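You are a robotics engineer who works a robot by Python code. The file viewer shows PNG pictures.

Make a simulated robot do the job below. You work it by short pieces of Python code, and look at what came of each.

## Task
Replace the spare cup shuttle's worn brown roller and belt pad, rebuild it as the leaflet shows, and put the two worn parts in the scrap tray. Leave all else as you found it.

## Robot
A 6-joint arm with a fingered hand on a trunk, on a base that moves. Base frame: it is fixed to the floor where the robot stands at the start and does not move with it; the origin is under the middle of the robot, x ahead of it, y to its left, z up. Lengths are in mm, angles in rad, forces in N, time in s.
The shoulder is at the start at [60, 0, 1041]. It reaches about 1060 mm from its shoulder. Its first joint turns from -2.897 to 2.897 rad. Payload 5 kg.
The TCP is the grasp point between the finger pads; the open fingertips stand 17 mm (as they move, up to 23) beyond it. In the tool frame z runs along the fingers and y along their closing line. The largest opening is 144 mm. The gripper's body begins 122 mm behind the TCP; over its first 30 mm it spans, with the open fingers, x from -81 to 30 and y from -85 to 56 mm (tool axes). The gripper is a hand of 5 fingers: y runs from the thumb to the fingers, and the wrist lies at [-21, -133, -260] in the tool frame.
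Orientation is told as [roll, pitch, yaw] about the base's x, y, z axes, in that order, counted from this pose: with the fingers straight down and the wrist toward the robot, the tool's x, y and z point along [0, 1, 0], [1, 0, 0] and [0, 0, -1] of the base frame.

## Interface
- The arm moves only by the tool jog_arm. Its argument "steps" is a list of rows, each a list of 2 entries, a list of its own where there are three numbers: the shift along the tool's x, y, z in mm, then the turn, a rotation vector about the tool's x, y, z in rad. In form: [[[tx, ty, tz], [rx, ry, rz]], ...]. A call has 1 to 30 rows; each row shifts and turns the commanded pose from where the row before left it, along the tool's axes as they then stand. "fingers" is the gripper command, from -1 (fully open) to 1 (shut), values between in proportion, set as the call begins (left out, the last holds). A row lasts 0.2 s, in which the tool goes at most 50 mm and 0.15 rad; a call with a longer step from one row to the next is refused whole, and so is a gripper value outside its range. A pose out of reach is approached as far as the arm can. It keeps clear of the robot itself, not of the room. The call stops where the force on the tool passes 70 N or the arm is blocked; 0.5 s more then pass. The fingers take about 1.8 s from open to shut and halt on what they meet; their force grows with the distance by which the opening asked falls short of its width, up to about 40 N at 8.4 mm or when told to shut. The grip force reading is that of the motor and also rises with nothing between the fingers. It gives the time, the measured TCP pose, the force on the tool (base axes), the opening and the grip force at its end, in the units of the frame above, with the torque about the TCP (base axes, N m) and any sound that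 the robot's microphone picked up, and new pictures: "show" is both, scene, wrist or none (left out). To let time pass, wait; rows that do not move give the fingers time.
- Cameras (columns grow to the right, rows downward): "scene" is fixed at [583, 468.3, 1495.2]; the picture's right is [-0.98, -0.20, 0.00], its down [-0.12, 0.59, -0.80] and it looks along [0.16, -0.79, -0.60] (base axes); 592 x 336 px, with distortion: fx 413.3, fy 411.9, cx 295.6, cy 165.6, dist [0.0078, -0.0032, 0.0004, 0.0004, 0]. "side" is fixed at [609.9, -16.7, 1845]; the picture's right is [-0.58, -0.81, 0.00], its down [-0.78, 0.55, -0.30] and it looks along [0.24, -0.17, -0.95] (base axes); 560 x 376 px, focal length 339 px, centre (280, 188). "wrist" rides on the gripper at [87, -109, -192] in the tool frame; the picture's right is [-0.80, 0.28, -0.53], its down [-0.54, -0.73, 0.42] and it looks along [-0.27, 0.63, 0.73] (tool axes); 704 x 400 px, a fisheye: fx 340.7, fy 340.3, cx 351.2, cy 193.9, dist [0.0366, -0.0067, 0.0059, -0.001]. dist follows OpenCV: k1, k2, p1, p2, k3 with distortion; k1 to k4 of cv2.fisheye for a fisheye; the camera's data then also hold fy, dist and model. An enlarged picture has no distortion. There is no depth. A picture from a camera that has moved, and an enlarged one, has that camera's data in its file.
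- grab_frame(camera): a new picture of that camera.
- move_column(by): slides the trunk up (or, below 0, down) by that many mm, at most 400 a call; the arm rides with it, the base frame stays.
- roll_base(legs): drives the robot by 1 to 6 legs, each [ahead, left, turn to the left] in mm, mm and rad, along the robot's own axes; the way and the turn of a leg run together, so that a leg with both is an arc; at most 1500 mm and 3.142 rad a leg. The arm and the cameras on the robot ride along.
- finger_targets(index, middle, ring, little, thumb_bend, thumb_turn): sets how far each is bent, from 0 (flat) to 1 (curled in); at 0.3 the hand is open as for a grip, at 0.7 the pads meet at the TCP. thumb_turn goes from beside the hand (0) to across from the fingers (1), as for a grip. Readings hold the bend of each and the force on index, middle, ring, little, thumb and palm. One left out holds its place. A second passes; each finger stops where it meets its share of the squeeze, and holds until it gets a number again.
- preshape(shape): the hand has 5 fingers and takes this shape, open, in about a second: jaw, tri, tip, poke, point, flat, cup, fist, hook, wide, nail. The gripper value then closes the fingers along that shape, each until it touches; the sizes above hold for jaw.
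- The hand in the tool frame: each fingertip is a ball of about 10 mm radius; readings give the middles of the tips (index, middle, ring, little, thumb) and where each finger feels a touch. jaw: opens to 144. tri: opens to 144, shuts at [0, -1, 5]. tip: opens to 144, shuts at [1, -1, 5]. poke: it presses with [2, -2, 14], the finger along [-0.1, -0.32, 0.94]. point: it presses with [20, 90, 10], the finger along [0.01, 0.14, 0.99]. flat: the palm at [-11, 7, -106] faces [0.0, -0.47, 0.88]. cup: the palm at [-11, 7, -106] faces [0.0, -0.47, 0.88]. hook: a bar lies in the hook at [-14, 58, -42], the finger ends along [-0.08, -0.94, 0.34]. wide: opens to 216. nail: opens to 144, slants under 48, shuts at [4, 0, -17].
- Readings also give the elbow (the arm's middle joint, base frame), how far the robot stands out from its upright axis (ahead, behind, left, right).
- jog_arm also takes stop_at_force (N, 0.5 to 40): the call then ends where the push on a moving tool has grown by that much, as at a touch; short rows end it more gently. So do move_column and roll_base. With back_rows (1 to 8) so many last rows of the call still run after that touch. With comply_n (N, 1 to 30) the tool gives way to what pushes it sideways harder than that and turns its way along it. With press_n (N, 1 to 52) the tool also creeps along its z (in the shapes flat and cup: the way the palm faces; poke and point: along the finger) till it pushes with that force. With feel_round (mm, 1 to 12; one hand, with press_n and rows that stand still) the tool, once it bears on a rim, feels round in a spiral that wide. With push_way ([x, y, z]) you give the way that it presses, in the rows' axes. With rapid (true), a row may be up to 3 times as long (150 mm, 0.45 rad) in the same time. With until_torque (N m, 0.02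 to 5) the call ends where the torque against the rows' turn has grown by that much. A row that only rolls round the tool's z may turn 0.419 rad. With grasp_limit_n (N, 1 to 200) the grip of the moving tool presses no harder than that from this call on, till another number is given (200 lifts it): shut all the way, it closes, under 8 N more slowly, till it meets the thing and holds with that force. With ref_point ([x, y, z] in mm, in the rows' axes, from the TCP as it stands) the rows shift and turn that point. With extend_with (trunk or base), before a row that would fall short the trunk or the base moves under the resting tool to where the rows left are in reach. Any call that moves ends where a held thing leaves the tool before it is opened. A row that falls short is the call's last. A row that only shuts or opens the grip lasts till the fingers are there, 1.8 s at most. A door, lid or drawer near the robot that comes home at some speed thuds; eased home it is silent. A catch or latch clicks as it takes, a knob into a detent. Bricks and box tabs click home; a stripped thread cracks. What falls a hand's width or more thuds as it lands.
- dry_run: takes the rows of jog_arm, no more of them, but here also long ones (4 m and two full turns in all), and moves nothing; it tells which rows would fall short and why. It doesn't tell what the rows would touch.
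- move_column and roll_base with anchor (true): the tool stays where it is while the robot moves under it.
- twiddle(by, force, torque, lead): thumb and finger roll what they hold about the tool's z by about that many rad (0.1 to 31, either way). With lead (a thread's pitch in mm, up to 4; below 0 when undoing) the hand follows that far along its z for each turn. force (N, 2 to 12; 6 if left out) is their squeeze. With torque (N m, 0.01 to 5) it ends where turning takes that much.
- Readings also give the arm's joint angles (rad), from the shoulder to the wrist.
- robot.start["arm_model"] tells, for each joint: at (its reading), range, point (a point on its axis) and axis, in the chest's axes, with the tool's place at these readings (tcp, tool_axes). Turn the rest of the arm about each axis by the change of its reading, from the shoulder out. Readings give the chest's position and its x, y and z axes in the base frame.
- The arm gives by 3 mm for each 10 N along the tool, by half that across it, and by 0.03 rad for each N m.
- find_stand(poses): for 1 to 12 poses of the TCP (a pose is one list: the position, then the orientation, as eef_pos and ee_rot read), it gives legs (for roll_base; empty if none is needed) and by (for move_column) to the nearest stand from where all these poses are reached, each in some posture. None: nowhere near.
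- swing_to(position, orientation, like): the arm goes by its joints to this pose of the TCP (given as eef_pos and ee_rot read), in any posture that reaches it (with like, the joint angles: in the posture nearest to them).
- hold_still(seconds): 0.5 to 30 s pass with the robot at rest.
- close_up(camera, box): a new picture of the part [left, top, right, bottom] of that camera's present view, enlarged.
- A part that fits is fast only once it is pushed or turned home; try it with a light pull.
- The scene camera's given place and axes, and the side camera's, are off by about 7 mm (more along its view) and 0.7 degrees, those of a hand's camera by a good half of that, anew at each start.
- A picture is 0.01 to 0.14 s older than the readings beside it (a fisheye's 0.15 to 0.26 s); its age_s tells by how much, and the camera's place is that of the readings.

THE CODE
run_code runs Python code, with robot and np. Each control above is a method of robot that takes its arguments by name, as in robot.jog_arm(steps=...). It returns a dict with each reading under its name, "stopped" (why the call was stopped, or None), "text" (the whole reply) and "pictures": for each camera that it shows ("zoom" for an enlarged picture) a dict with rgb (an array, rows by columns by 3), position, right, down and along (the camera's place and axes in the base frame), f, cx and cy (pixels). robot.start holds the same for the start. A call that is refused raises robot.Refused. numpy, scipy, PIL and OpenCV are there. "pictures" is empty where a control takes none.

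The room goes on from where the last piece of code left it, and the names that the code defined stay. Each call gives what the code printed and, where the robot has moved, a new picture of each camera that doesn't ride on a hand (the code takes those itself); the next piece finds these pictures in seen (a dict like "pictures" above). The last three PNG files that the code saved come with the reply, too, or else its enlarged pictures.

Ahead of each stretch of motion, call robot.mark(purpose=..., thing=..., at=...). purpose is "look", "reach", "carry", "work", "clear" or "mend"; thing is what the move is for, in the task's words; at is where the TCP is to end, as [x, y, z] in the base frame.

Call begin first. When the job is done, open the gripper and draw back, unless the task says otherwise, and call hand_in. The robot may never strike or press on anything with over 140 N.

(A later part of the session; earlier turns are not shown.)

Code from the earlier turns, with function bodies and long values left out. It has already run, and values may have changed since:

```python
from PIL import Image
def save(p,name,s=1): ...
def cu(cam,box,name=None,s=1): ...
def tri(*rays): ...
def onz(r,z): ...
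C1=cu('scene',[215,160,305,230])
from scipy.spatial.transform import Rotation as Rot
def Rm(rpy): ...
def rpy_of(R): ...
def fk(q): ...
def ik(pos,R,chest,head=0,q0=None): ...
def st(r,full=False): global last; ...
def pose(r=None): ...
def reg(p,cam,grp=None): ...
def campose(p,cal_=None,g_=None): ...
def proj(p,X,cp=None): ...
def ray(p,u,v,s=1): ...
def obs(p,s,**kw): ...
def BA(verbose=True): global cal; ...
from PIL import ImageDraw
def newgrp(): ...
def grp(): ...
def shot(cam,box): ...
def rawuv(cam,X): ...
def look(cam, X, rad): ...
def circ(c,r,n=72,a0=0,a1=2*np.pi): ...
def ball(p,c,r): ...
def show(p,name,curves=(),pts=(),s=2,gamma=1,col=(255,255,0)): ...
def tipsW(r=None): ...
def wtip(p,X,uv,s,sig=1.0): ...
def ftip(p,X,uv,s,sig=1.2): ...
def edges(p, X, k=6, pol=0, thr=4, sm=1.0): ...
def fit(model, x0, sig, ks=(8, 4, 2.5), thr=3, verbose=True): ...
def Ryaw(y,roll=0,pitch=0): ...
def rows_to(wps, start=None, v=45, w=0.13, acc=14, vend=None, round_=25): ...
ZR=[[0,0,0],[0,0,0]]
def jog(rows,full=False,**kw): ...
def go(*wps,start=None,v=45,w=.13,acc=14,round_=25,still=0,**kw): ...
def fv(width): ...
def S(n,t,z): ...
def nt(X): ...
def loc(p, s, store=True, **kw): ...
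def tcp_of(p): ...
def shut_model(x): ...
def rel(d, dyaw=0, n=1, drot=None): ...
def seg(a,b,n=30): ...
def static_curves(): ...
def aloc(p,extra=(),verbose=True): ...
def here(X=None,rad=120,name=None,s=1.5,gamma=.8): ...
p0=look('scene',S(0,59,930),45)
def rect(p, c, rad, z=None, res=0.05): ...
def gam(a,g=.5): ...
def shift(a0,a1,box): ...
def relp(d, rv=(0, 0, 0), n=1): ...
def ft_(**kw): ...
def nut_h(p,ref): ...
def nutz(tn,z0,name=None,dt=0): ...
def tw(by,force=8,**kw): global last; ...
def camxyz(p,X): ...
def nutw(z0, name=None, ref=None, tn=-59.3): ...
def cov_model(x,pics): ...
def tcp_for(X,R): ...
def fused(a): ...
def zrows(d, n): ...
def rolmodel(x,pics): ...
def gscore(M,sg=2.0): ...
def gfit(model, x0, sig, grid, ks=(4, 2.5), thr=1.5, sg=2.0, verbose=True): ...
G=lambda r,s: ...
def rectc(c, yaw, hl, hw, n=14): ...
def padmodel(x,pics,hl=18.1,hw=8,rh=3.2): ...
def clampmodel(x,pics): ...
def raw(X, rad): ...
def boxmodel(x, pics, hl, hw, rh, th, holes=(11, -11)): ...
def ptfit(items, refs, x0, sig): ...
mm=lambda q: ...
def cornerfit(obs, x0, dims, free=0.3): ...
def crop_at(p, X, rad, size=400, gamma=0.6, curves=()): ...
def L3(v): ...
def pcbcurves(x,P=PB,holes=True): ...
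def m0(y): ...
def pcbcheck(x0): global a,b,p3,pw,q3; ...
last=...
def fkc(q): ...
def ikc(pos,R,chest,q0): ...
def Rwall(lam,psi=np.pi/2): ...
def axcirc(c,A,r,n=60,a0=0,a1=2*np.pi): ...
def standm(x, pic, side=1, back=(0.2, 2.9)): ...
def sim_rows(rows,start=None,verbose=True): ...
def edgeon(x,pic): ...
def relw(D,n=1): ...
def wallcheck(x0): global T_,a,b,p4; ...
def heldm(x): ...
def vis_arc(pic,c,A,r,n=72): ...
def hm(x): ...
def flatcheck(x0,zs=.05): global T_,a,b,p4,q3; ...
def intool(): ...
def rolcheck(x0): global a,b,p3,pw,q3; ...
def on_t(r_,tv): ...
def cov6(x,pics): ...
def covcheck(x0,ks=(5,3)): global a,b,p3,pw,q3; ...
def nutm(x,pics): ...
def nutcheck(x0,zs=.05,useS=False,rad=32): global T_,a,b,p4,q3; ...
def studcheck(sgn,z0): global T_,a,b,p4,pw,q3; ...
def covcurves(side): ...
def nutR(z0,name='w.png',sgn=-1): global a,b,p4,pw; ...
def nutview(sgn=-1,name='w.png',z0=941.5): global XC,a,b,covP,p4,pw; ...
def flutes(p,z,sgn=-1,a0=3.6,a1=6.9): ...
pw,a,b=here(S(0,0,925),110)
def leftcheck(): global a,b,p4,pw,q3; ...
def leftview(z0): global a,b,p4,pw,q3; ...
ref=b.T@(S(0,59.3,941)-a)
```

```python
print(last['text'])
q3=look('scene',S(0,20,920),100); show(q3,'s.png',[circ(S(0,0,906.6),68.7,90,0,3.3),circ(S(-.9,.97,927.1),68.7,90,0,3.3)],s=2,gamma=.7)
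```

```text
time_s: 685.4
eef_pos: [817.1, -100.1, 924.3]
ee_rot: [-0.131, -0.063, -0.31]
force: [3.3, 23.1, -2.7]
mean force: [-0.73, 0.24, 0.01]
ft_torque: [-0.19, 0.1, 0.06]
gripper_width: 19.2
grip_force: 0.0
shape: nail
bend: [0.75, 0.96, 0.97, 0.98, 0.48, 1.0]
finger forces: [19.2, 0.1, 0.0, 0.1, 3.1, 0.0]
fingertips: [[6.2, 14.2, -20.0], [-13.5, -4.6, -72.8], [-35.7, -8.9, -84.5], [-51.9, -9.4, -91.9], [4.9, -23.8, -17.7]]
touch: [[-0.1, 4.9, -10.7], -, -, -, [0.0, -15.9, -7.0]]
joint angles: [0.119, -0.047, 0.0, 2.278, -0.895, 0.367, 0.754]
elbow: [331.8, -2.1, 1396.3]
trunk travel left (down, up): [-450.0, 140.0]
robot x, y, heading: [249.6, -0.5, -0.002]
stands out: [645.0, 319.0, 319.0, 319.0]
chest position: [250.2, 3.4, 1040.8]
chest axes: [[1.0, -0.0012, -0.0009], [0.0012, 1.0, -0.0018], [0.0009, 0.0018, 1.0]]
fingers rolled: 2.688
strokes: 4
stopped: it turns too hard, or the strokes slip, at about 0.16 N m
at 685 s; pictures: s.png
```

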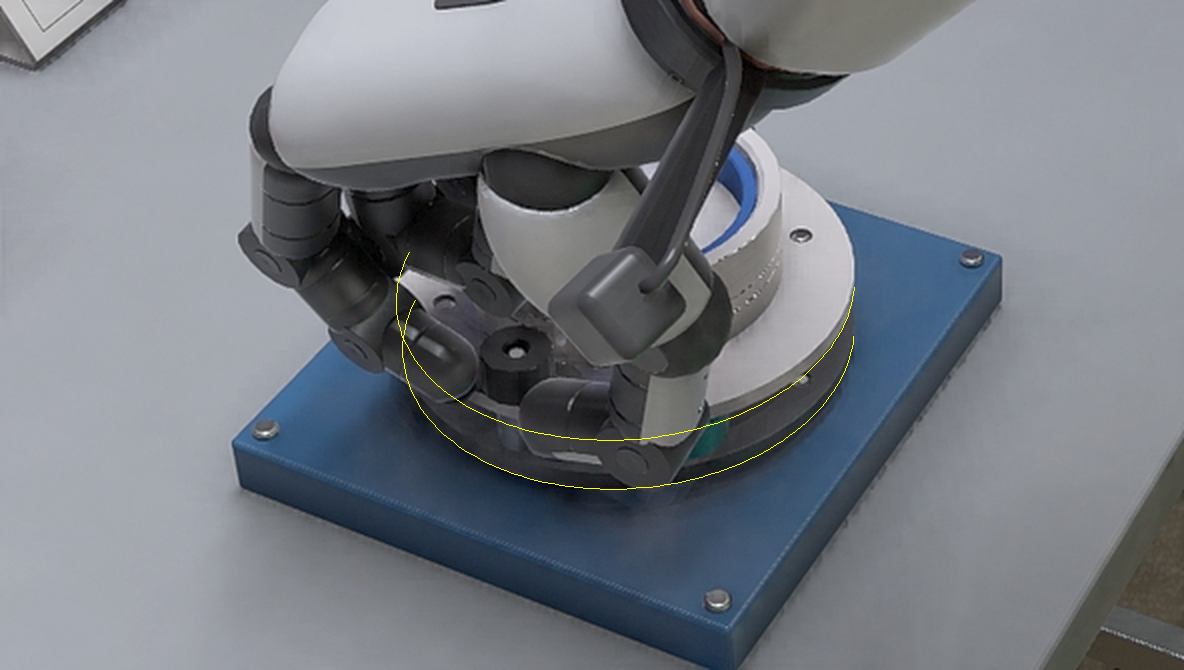

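```python
robot.mark(purpose='mend',thing='shuttle',at=S(3,68,923).tolist())
r=jog(relp((0,11,0),n=8)+[ZR,ZR]); print(r['fingertips'],nt(pose()[0]))
q3=look('scene',S(0,20,920),100); show(q3,'s2.png',[circ(S(0,0,906.6),68.7,90,0,3.3),circ(S(-.9,.97,927.1),68.7,90,0,3.3)],s=2,gamma=.7)
zs=leftview(939.6)
```

```text
t 687.5 pos [816.5, -96.2, 924.5] rot [-0.128, -0.061, -0.316] F [-0.9, -0.7, 0.1] T [0.03, 0.01, 0.01] w 26.1 gf 0.0 ff [0.1, 0.0, 0.0, 0.0, 0.1, 0.0] stop None 
  >> ['mean force: [0.2, -0.11, 0.02]', "joints allow a turn about the tool's z of: [3.491, 0.0]"]
[[3.5, 22.8, -16.3], [-12.8, -5.6, -67.1], [-34.5, -9.8, -78.8], [-52.7, -11.9, -88.6], [2.2, -24.3, -18.4]] [  2.975  68.323 924.5  ]
aloc [-1.319 -0.282 -1.327 -0.09   0.118 -0.356] n 154 med 0.48 TCP [  2.756  66.862 922.485] [-126.815  -58.922  -58.288]
nut top (wrist, scene) [940.33 940.29] TCP [  2.536  66.953 923.514] [array([ 24.9,  71.1, 939.5]), array([-22.3,  72.8, 939. ])]
at 688 s; pictures: scene, side, s2.png, w.png, s.png
```

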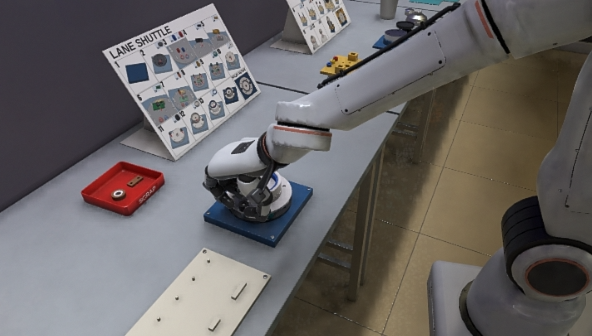

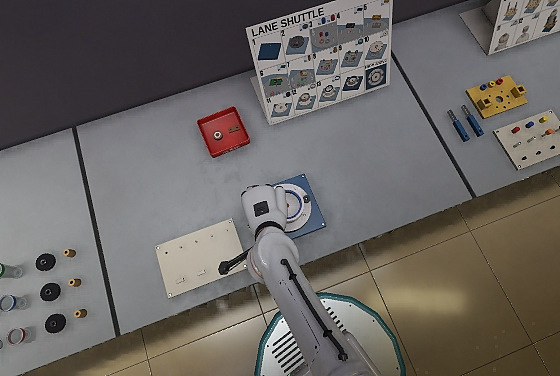

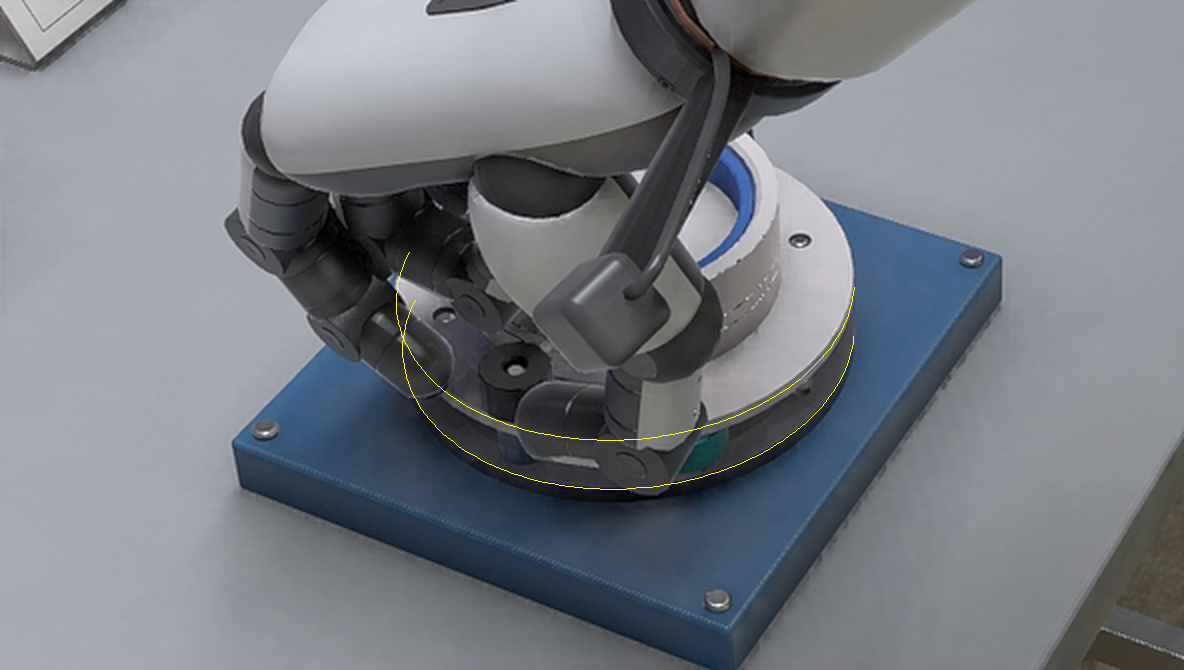

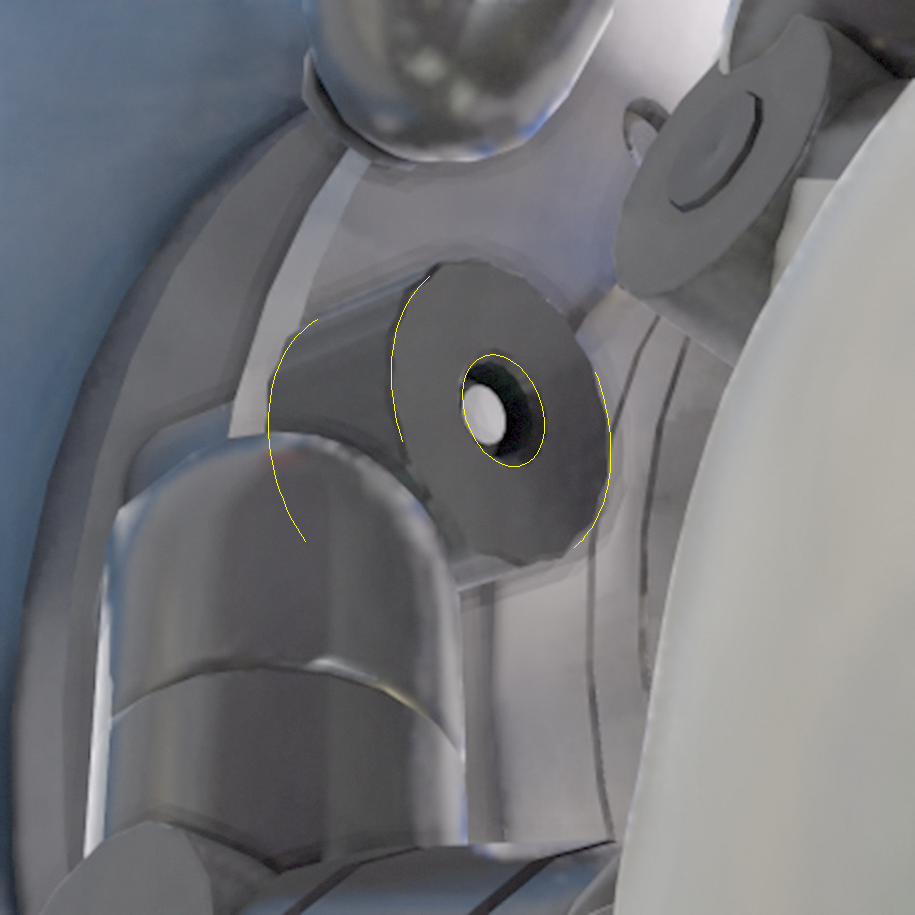

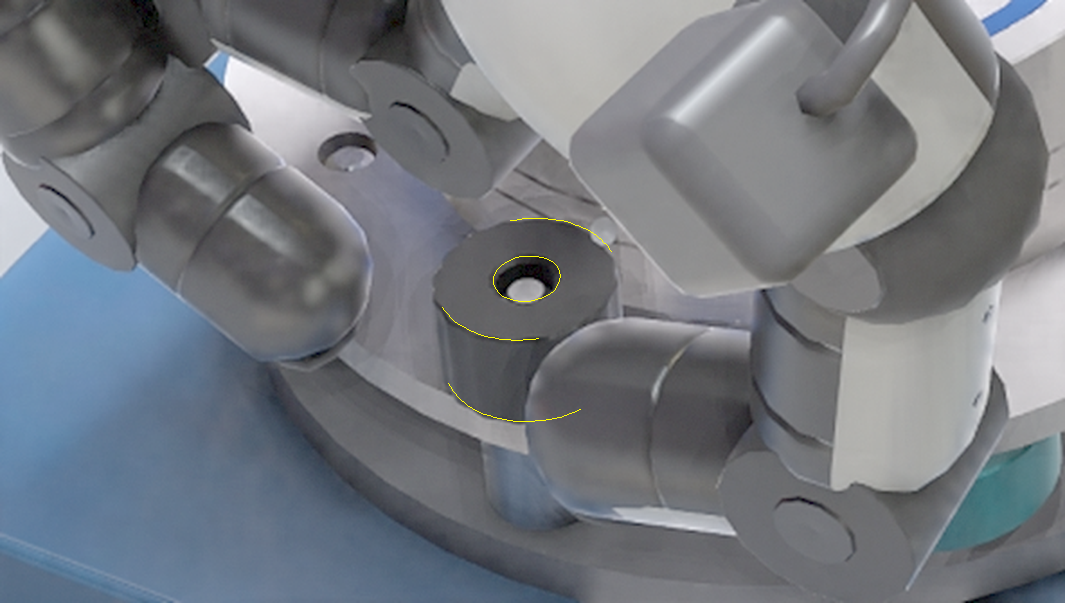

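```python
robot.mark(purpose='work',thing='left thumb nut',at=S(1.6,56,924.3).tolist())
r=jog(relp((-.9,-1,1.5))+relp((0,-10.3,0),(.035,0,0),n=4)+[ZR,ZR],ref_point=[3,-1,-17],stop_at_force=3)
zs=leftview(940.3)
```

```text
t 689.1 pos [813.6, -107.0, 923.7] rot [-0.089, -0.065, -0.32] F [0.0, 0.6, -0.5] T [0.0, -0.03, 0.0] w 26.1 gf 0.0 ff [0.1, 0.1, 0.0, 0.0, 0.1, 0.0] stop None 
  >> ['mean force: [0.06, -0.06, -0.18]', "joints allow a turn about the tool's z of: [3.665, 0.0]"]
aloc [-0.446 -0.756 -1.284  0.164 -0.019 -0.179] n 157 med 0.57 TCP [  1.999  55.396 922.951] [-89.638 -62.298 -60.233]
nut top (wrist, scene) [940.39 940.24] TCP [  1.963  55.557 923.22 ] [array([ 24. ,  59. , 940.3]), array([-23.1,  60.8, 939.5])]
at 689 s; pictures: scene, side, w.png, s.png
```

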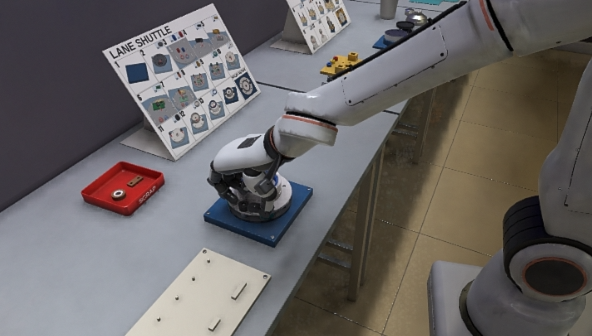

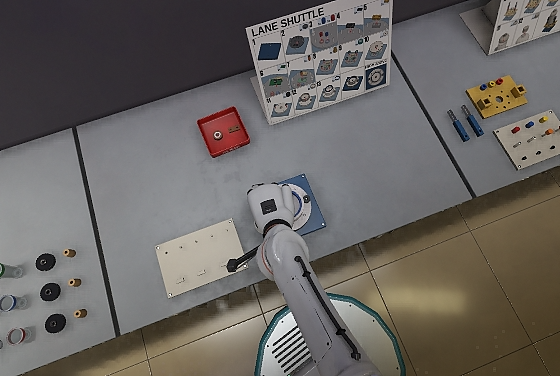

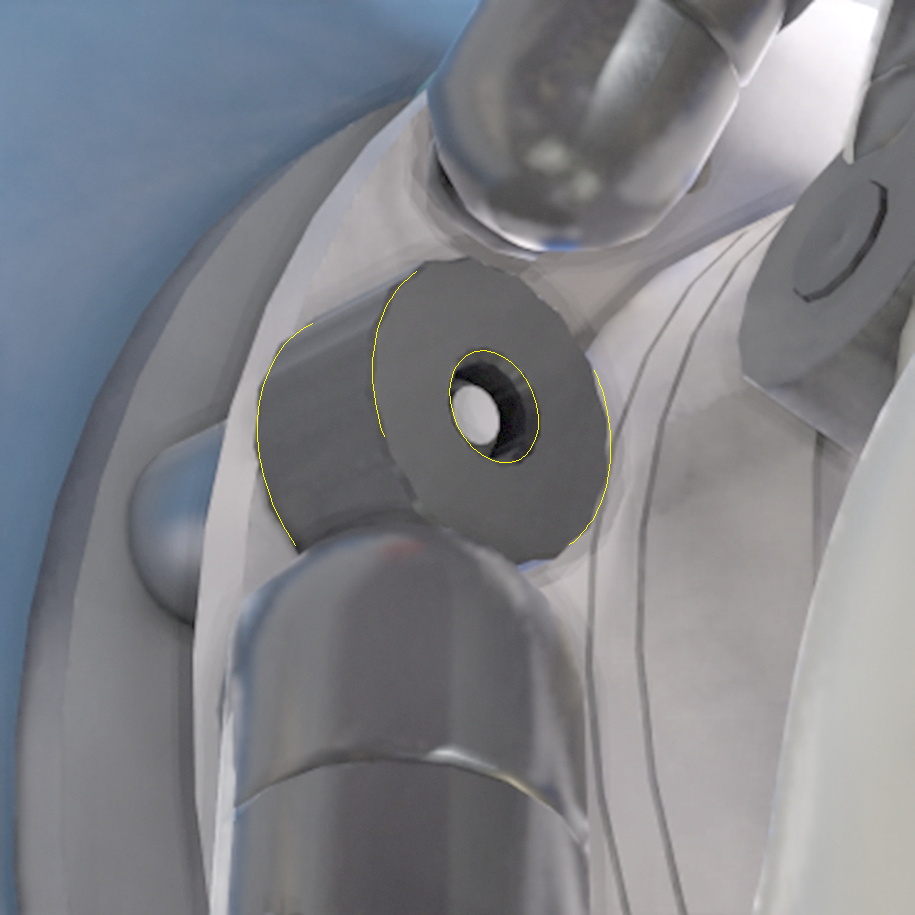

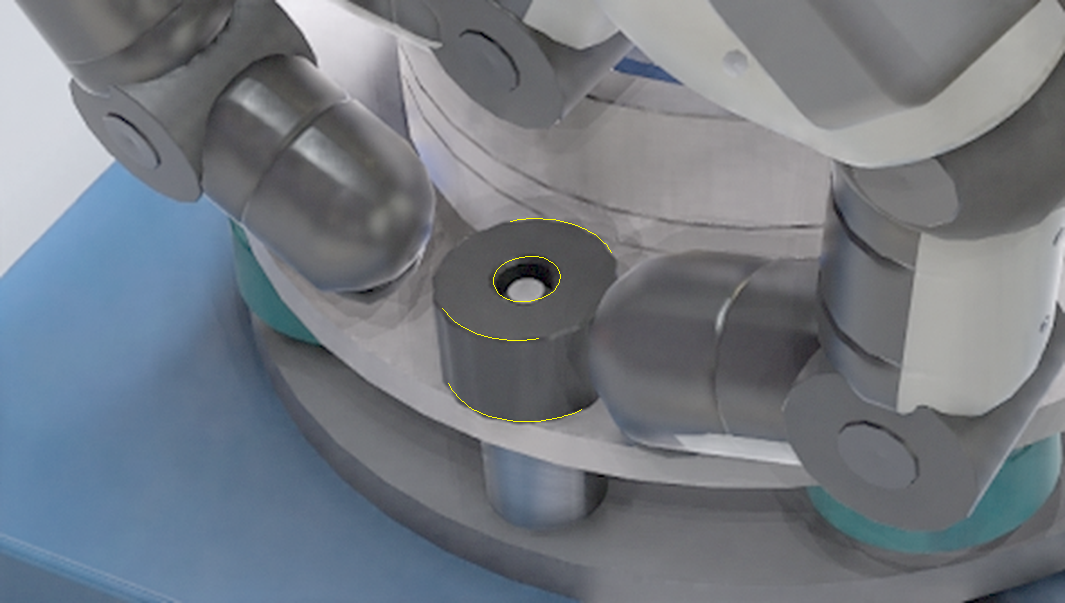

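```python
ref=b.T@(S(0,59.6,940)-a)
r=jog(relp((0,0,.6),(0,0,-.10),n=2)+[ZR],ref_point=ref.round(2).tolist(),stop_at_force=3)
zs=leftview(940.3)
if r['stopped'] is None and max(r['finger forces'])<1:
    r=tw(3.3,force=8); zs=leftview(939.7)
```

```text
t 690.1 pos [812.7, -105.9, 924.8] rot [-0.091, -0.058, -0.423] F [0.7, 0.3, -0.5] T [0.01, 0.02, 0.0] w 26.1 gf 0.1 ff [0.0, 0.0, 0.0, 0.1, 0.0, 0.0] stop None 
  >> ["joints allow a turn about the tool's z of: [3.491, 0.0]"]
aloc [-0.296 -0.999 -1.286  0.023 -0.239  1.968] n 157 med 0.58 TCP [  1.609  56.729 924.491] [ -89.318  -56.255 -161.521]
nut top (wrist, scene) [940.23 940.25] TCP [  1.382  56.765 924.496] [array([ 24. ,  58.1, 941.7]), array([-22.7,  64.6, 941.2])]
t 697.3 rolled 1.169 strokes 2 stop it turns too hard, or the strokes slip, at about 0.20 N m w 19.1 F [8.1, 25.8, -1.3] []
aloc [-0.645  0.343 -0.795 -0.126  0.106  0.03 ] n 162 med 0.49 TCP [  2.145  64.246 925.004] [ -94.932  -57.401 -152.692]
nut top (wrist, scene) [942.79 941.15] TCP [  2.029  64.201 924.761] [array([ 15.8,  71.5, 945.1]), array([-22.3,  72. , 941.7])]
at 697 s; pictures: scene, side, w.png, s.png
```

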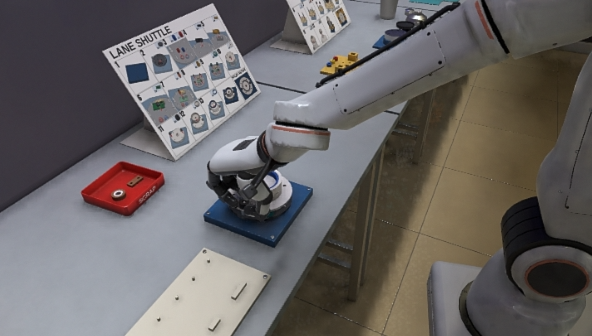

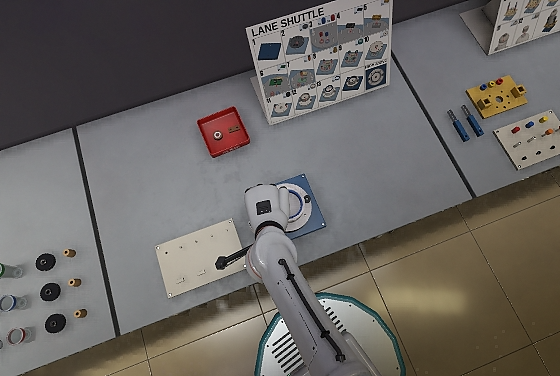

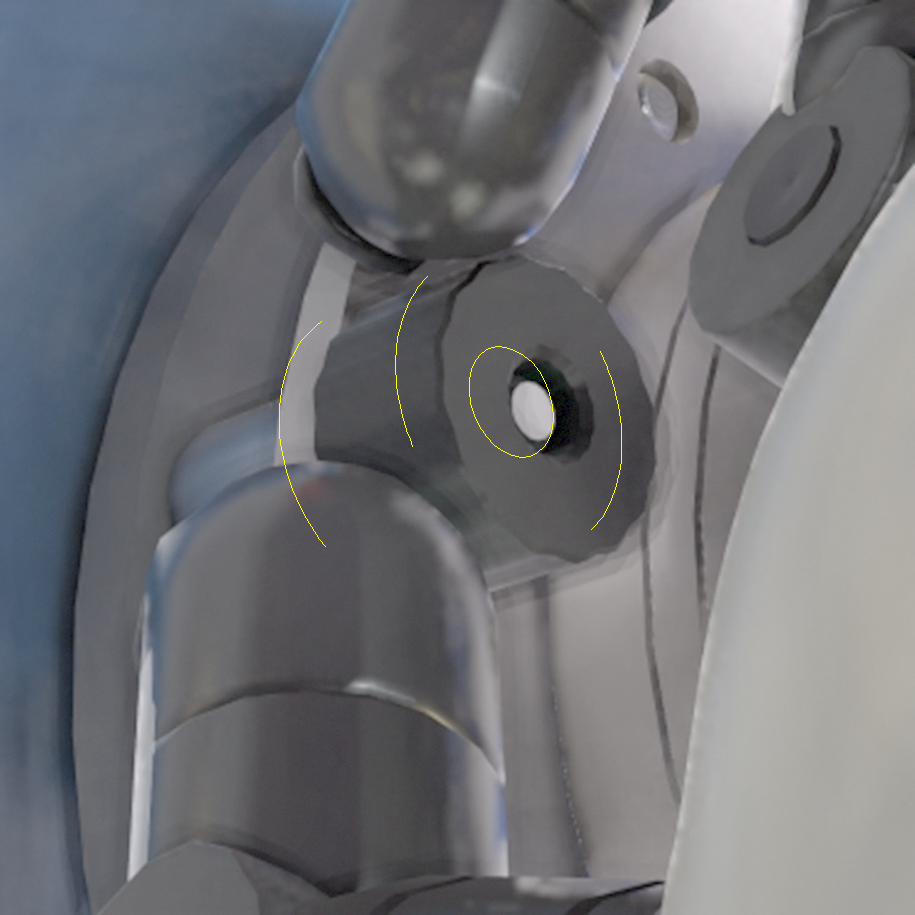

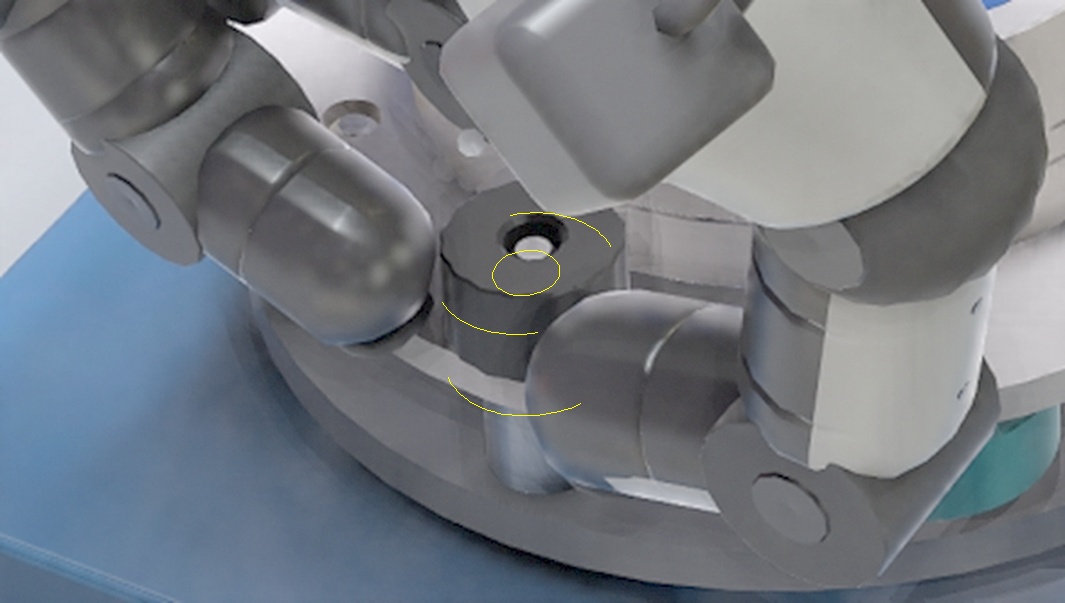

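```python
print(last['finger forces'],last.get('touch'))
robot.mark(purpose='mend',thing='shuttle',at=S(2,68,925).tolist())
r=jog(relp((0,11,0),n=8)+[ZR,ZR]); print(r['fingertips'],nt(pose()[0]))
zs=leftview(940.2)
def mmL(z,p_):
    c=S(0,59.3,z); return [(p_,k) for k in (circ(c,3.8,30),circ(c-[0,0,12.4],10.25,30,.6,2.4),circ(c,10.2,30,.7,2.0),circ(c,10.2,30,3.8,5.2))]
names=['q3','C0','C1','C2','C3','p0','p1','s0','s1','s2','sA','W1']
W=Image.new('RGB',(4*330,3*330))
for i,n_ in enumerate(names):
    pp=globals()[n_]; im=crop_at(pp,S(0,59.3,935),18,330,gamma=.5,curves=[c for k,c in mmL(940.25,pp)]); ImageDraw.Draw(im).text((3,3),n_,fill=(255,0,0)); W.paste(im,(i%4*330,i//4*330))
W.save('cmp.png')
```

```text
[26.2, 0.0, 0.0, 0.1, 0.4, 0.1] [[-0.4, 6.1, -11.4], None, None, None, [-1.7, -15.5, -6.9]]
t 699.5 pos [814.8, -96.4, 925.3] rot [-0.09, -0.056, -0.421] F [0.0, -0.9, 0.4] T [0.01, 0.0, 0.01] w 25.0 gf 0.1 ff [0.0, 0.0, 0.0, 0.0, 0.1, 0.0] stop None 
  >> ['mean force: [-0.15, 0.24, 0.19]', "joints allow a turn about the tool's z of: [3.491, 0.0]"]
[[3.5, 22.3, -15.3], [-12.1, -6.0, -66.5], [-35.1, -10.1, -77.9], [-52.3, -11.1, -88.3], [2.5, -23.4, -18.3]] [  1.384  67.692 925.3  ]
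aloc [-1.149 -0.319 -2.422 -0.107  0.144 -0.234] n 154 med 0.53 TCP [  0.281  67.229 923.969] [ -92.608  -55.186 -163.475]
nut top (wrist, scene) [940.03 940.22] TCP [  0.282  67.07  924.588] [array([ 22.2,  68.6, 940.1]), array([-23.1,  75.3, 940.6])]
at 700 s; pictures: scene, side, w.png, s.png, cmp.png
```

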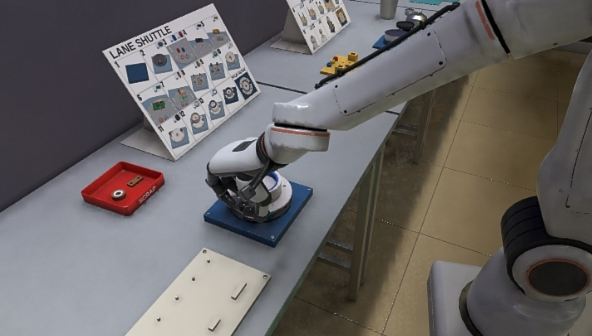

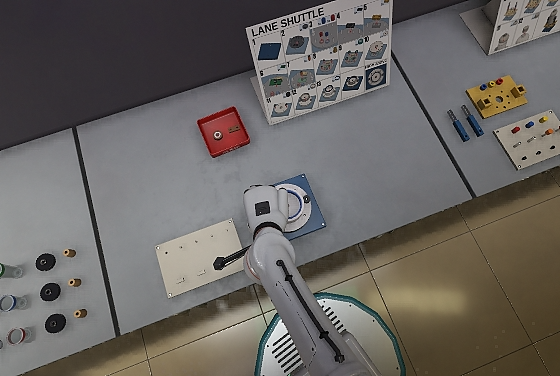

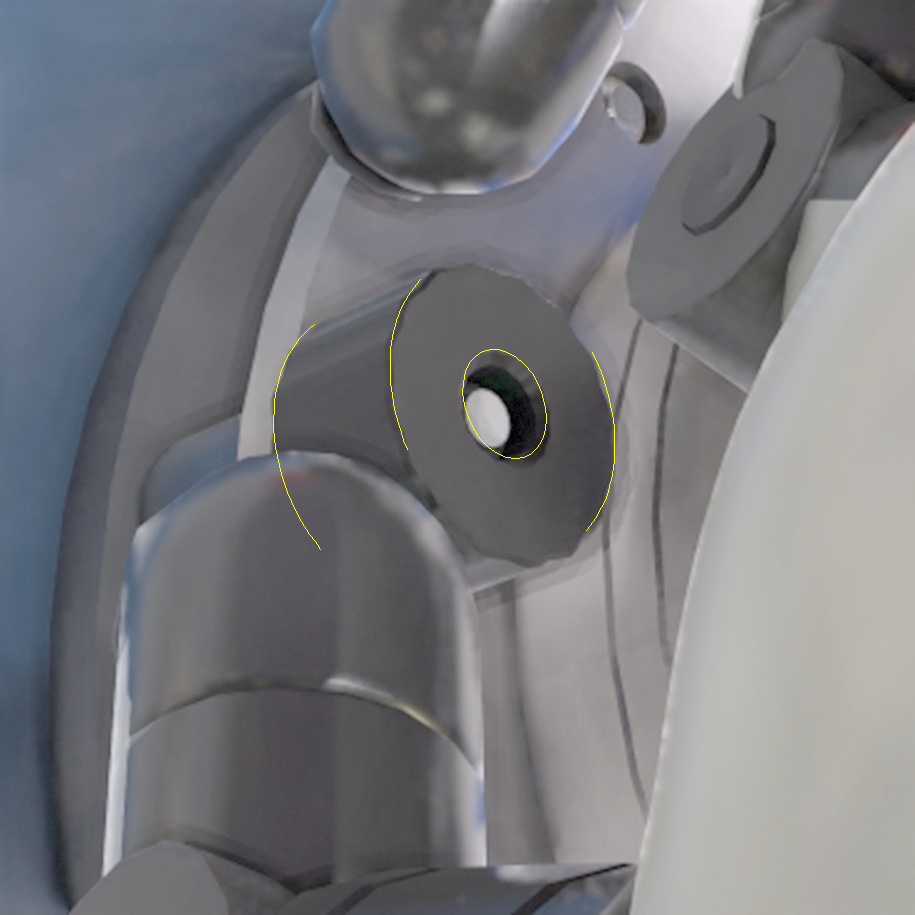

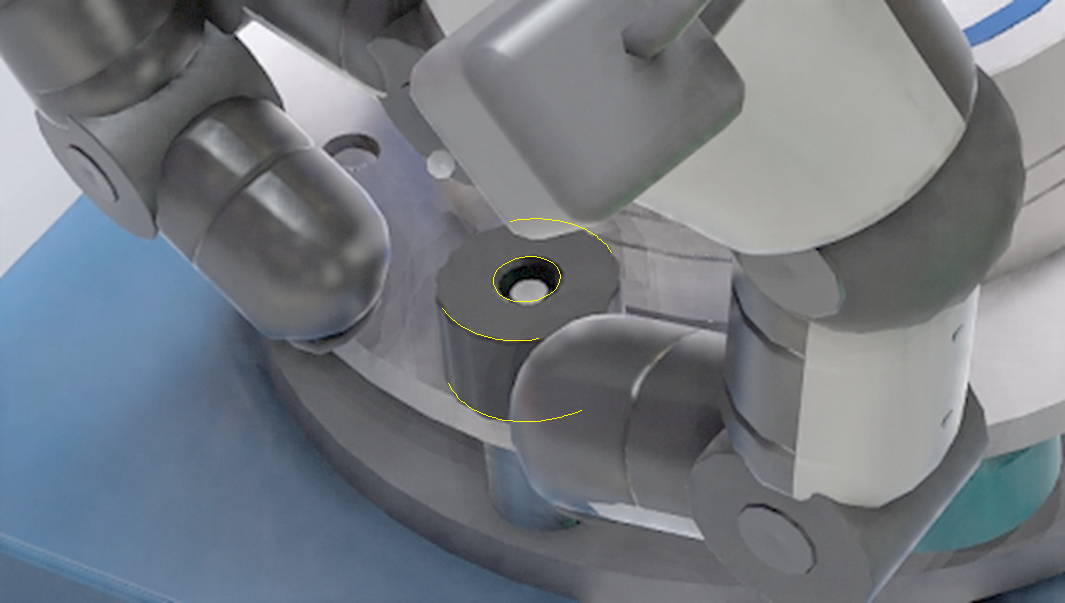

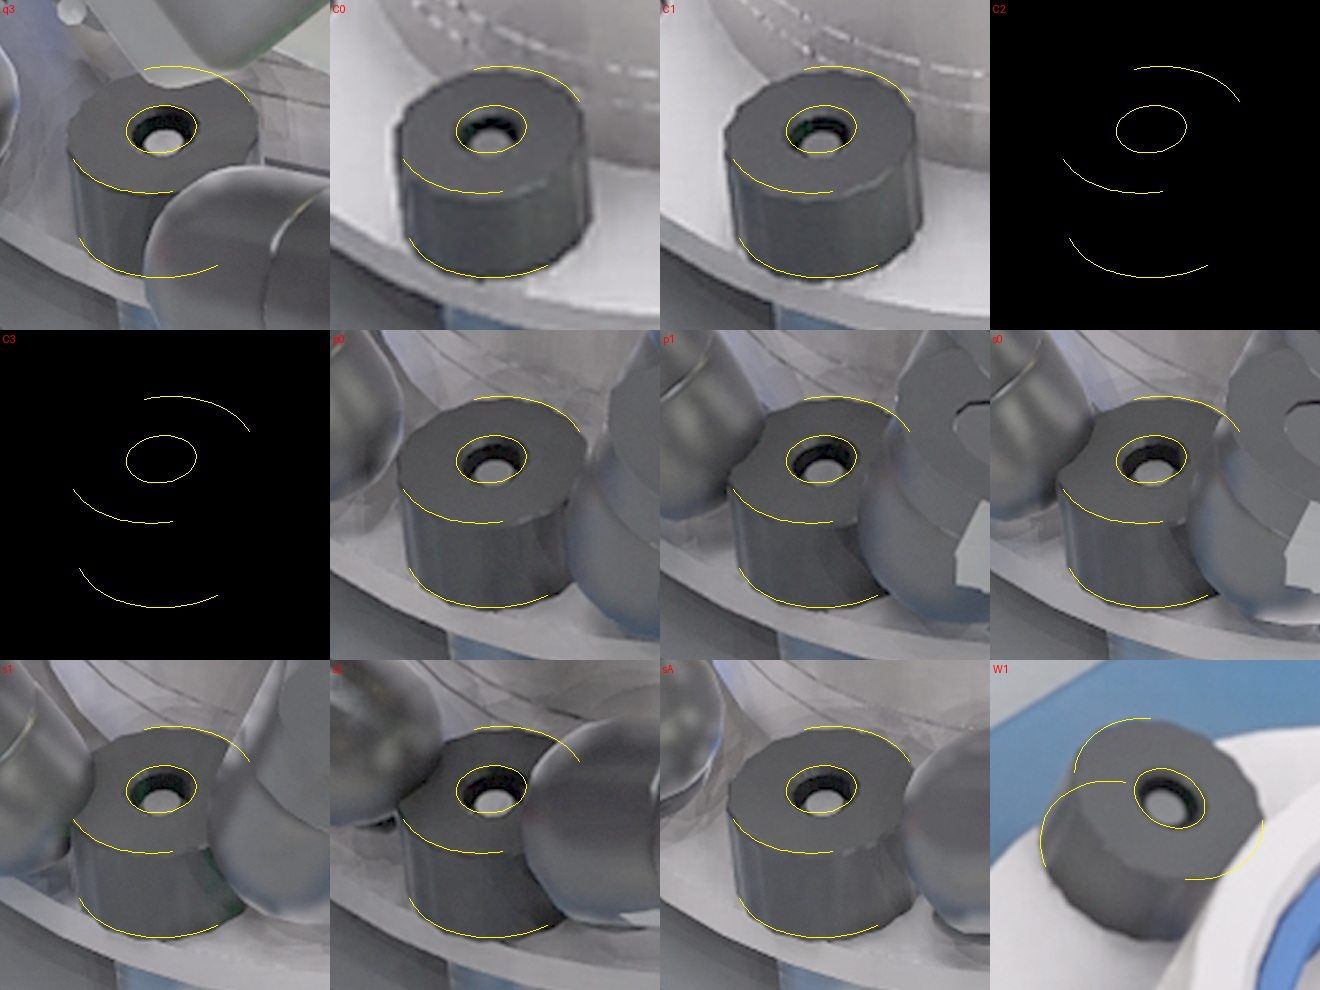

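```python
def fitL(p_,z0=939.8):
    return gfit(lambda x:mmL(x[0],p_),[z0],[2],{0:np.arange(-3,3.1,.25)},ks=(6,4),sg=3,thr=.8,verbose=False)[0]
for nm in ('C0','C1','p0'):
    try:
        o=globals()[nm]
        print(nm,type(o), (list(o.keys()) if isinstance(o,dict) else len(o)))
        if isinstance(o,dict) and 'rgb' in o: print(o['rgb'].shape,o['f'],o['position'],round(fitL(o),2))
    except Exception as e: print(nm,e)
zs=leftview(940)
for k in range(3):
    q=look('scene',S(0,59.3,938),35); print('now',round(fitL(q),2))
```

```text
C0 <class 'dict'> ['position', 'right', 'down', 'along', 'f', 'cx', 'cy', 'age_s', 'rgb', 'cam', 'grp', 'sm']
(335, 592, 3) 1379.1 [ 583.   468.3 1495.2] 939.59
C1 <class 'dict'> ['position', 'right', 'down', 'along', 'f', 'cx', 'cy', 'age_s', 'rgb', 'cam', 'grp', 'sm']
(335, 592, 3) 1969.2 [ 583.   468.3 1495.2] 939.45
p0 <class 'dict'> ['position', 'right', 'down', 'along', 'f', 'cx', 'cy', 'age_s', 'rgb', 'pose', 'tips', 'cam', 'grp']
(335, 592, 3) 3203.8 [ 583.   468.3 1495.2] 940.01
aloc [-1.148 -0.317 -2.404 -0.142  0.177 -0.141] n 154 med 0.51 TCP [  0.289  67.233 923.99 ] [ -92.653  -55.17  -163.379]
nut top (wrist, scene) [940.06 940.23] TCP [  0.288  67.073 924.596] [array([ 22.2,  68.6, 940.1]), array([-23.1,  75.3, 940.7])]
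now 940.21
now 940.18
now 940.22
at 700 s; pictures: w.png, s.png
```

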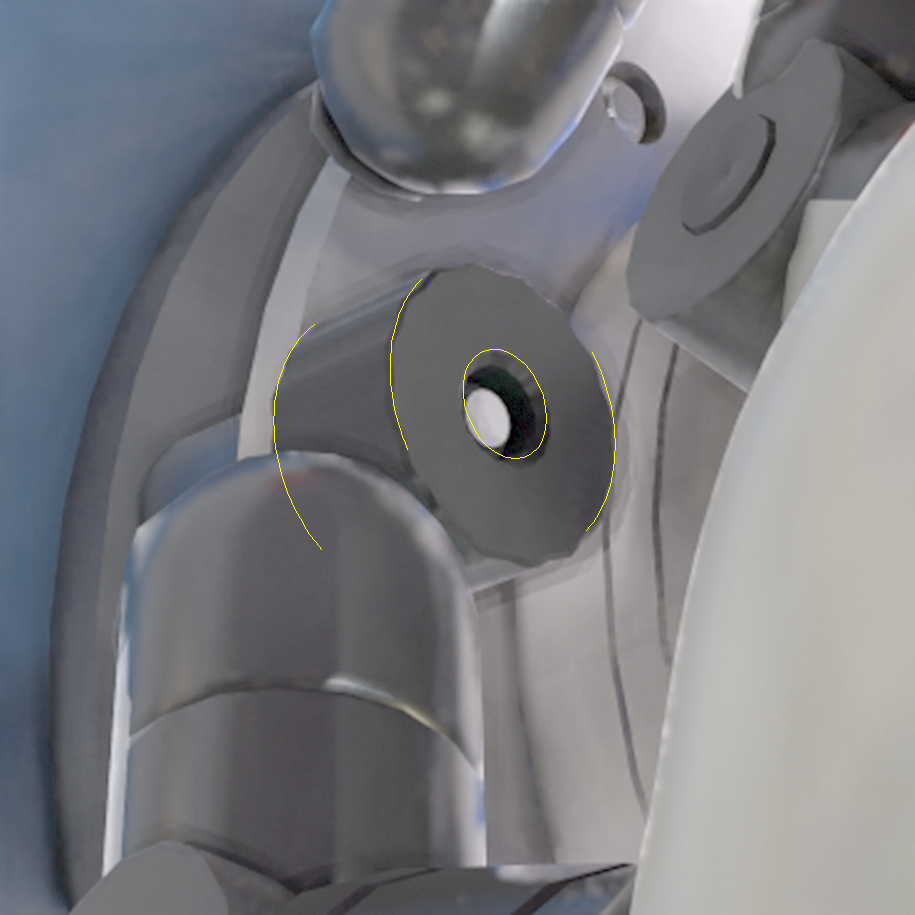

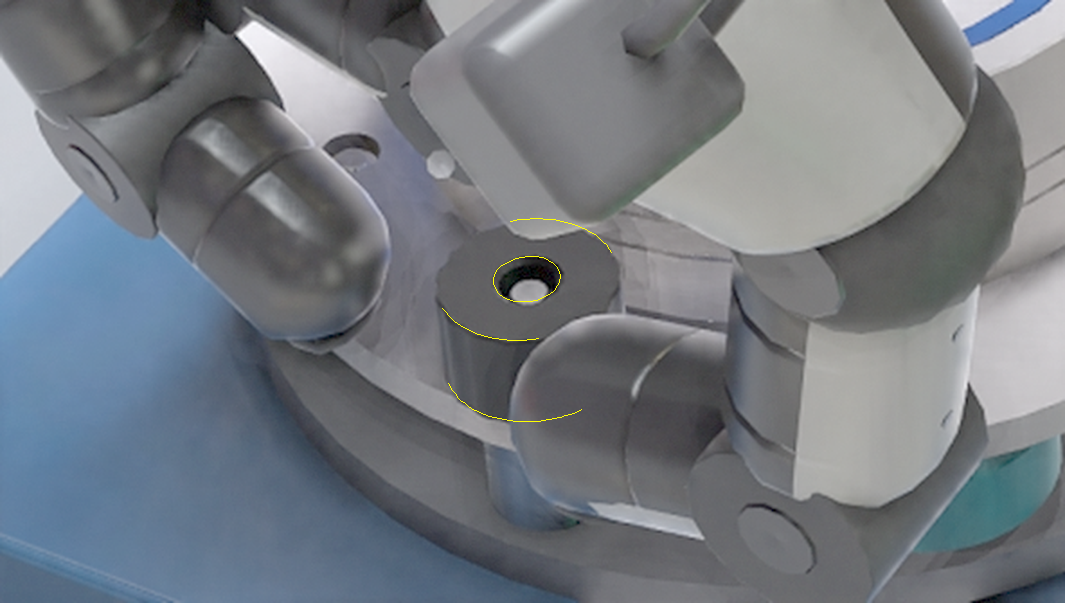

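```python
P_,R_=pose()
tipsT=np.array(last['fingertips'])[[0,4]]; midT=tipsT.mean(0)
Pf=S(*fused(a))
print('mid now',nt(Pf+b@midT).round(2), nt(Pf+R_@midT).round(2))
dy=0.2
Rn=Rot.from_rotvec([0,0,dy]).as_matrix()@R_
midnow=Pf+R_@midT
tgt=S(0,59.3,938.6)
Pn=P_+(tgt-midnow)+(R_@midT-Rn@midT)
print('TCP target',nt(Pn-P_+Pf).round(2),[nt(Pn-P_+Pf+Rn@t_).round(1) for t_ in np.array(last['fingertips'])])
```

```text
mid now [ -0.41  71.79 940.99] [ -0.45  71.75 941.  ]
TCP target [  1.65  54.86 922.19] [array([ 22.9,  60.6, 938.3]), array([ -7.9,  48.4, 989.1]), array([ -11.8,   26.4, 1002.2]), array([ -12.9,   10.1, 1014.1]), array([-22.9,  58. , 938.9])]
at 700 s; pictures: none, as the robot has not moved
```

```python
Pn2=Pn+np.array([0,0,0.7])
robot.mark(purpose='reach',thing='left thumb nut',at=Pn2.round(1).tolist())
r=go((Pn2,Rn),v=8,w=.06,still=2,stop_at_force=5)
zs=leftview(940)
```

```text
t 700.9 pos [812.7, -107.2, 923.0] rot [-0.097, -0.056, -0.221] F [0.0, 0.4, 0.1] T [-0.01, 0.02, 0.0] w 25.0 gf 0.0 ff [0.0, 0.0, 0.0, 0.0, 0.0, 0.0] stop None 
  >> ['mean force: [-0.1, -0.22, -0.14]', "joints allow a turn about the tool's z of: [0.0, 0.0]"]
aloc [-0.656 -0.316 -2.227  0.188  0.113  0.056] n 156 med 0.62 TCP [  2.832  54.826 922.542] [-96.703 -56.439  36.392]
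nut top (wrist, scene) [940.15 940.17] TCP [  2.383  55.023 922.637] [array([ 24.1,  60.6, 938.7]), array([-21.7,  58.2, 939.2])]
at 701 s; pictures: scene, side, w.png, s.png
```

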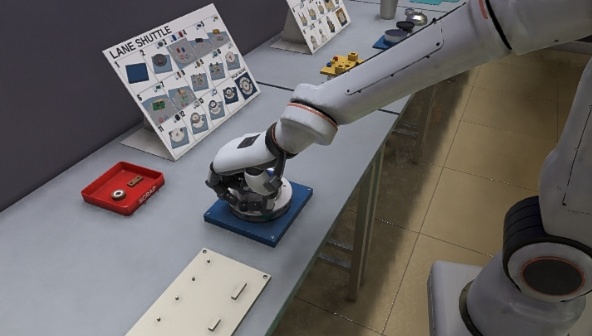

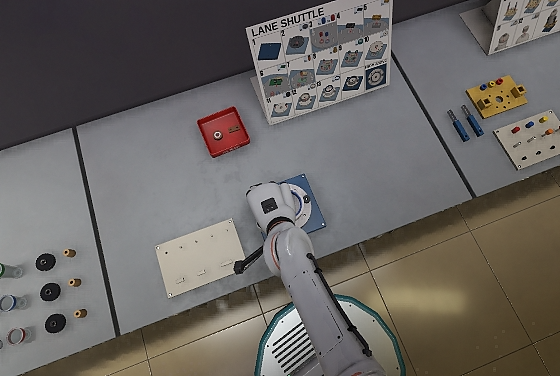

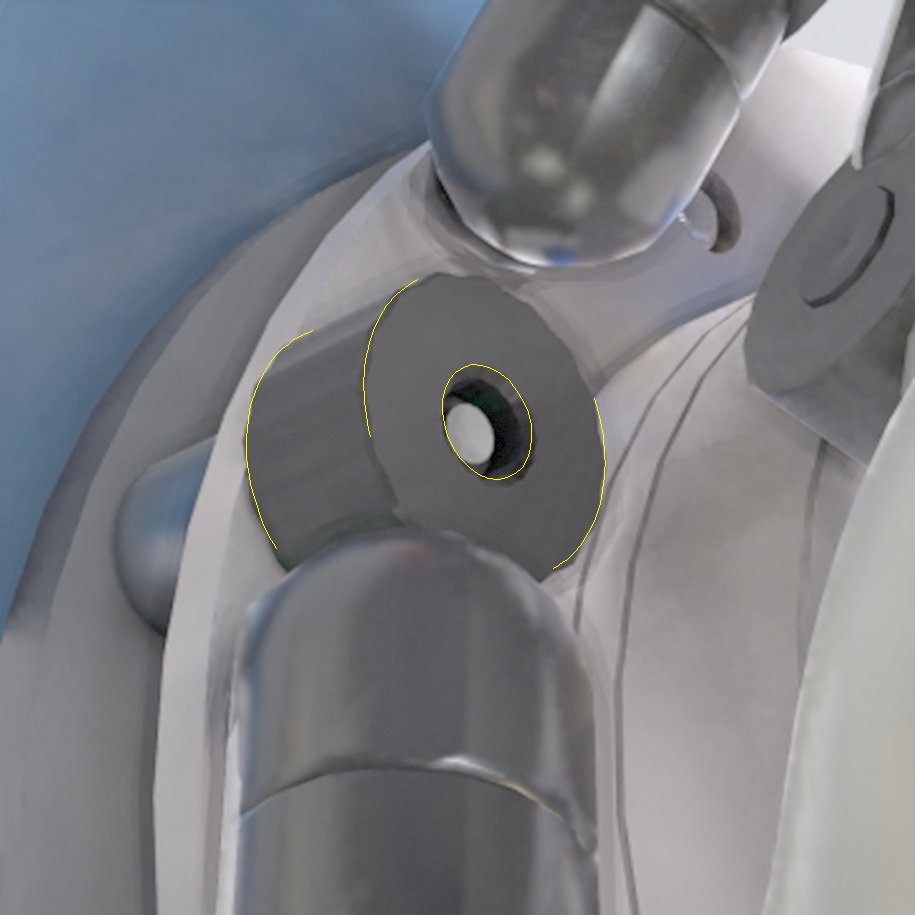

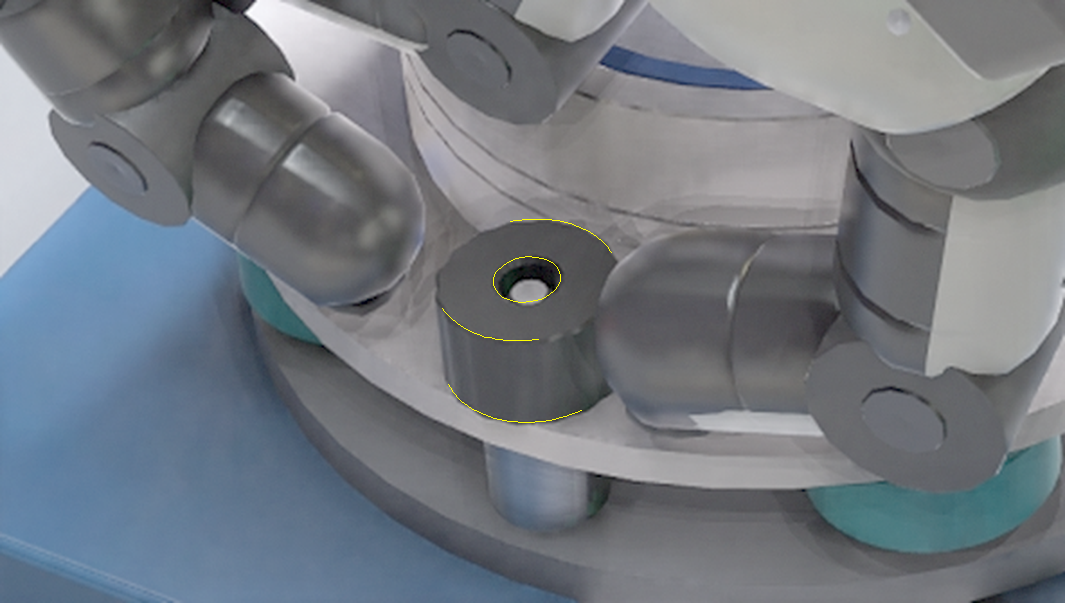

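```python
print(last['joint angles'], [ (j['range']) for j in robot.start['arm_model']['joints']] if 'joints' in robot.start['arm_model'] else robot.start['arm_model'].keys())
P_,R_=pose()
ax=(R_.T@np.array([0,0,-1.]))
rowsT=[[[0,0,0],(ax*.03).round(5).tolist()]]*6
print(robot.dry_run(steps=rowsT)['text'])
qn=look('scene',S(0,59.3,938),35)
ims=[]
for p_ in (C1,p0,qn):
    uv=proj(p_,S(0,59.3,935))[0]; k=p_['f']/830*20
    im=Image.fromarray((255*(np.asarray(p_['rgb'])/255.)**.5).astype(np.uint8)).transform((500,500),Image.EXTENT,(uv[0]-k+.5,uv[1]-k+.5,uv[0]+k+.5,uv[1]+k+.5),Image.BICUBIC); ims.append(im)
W=Image.new('RGB',(1500,500))
for i,im in enumerate(ims): W.paste(im,(500*i,0))
W.save('cmp.png')
```

```text
[0.197, -0.058, 0.0, 2.283, -0.476, 0.265, 0.295] dict_keys(['at', 'range', 'point', 'axis', 'slides', 'tcp', 'tool_axes'])
every row is in reach
fingertips at the last pose, as now bent (base frame): [[836.0, -112.0, 939.0], [804.0, -110.0, 991.0], [790.0, -127.0, 1004.0], [782.0, -142.0, 1015.0], [794.0, -94.0, 940.0]]
at 701 s; pictures: scene, side, cmp.png
```

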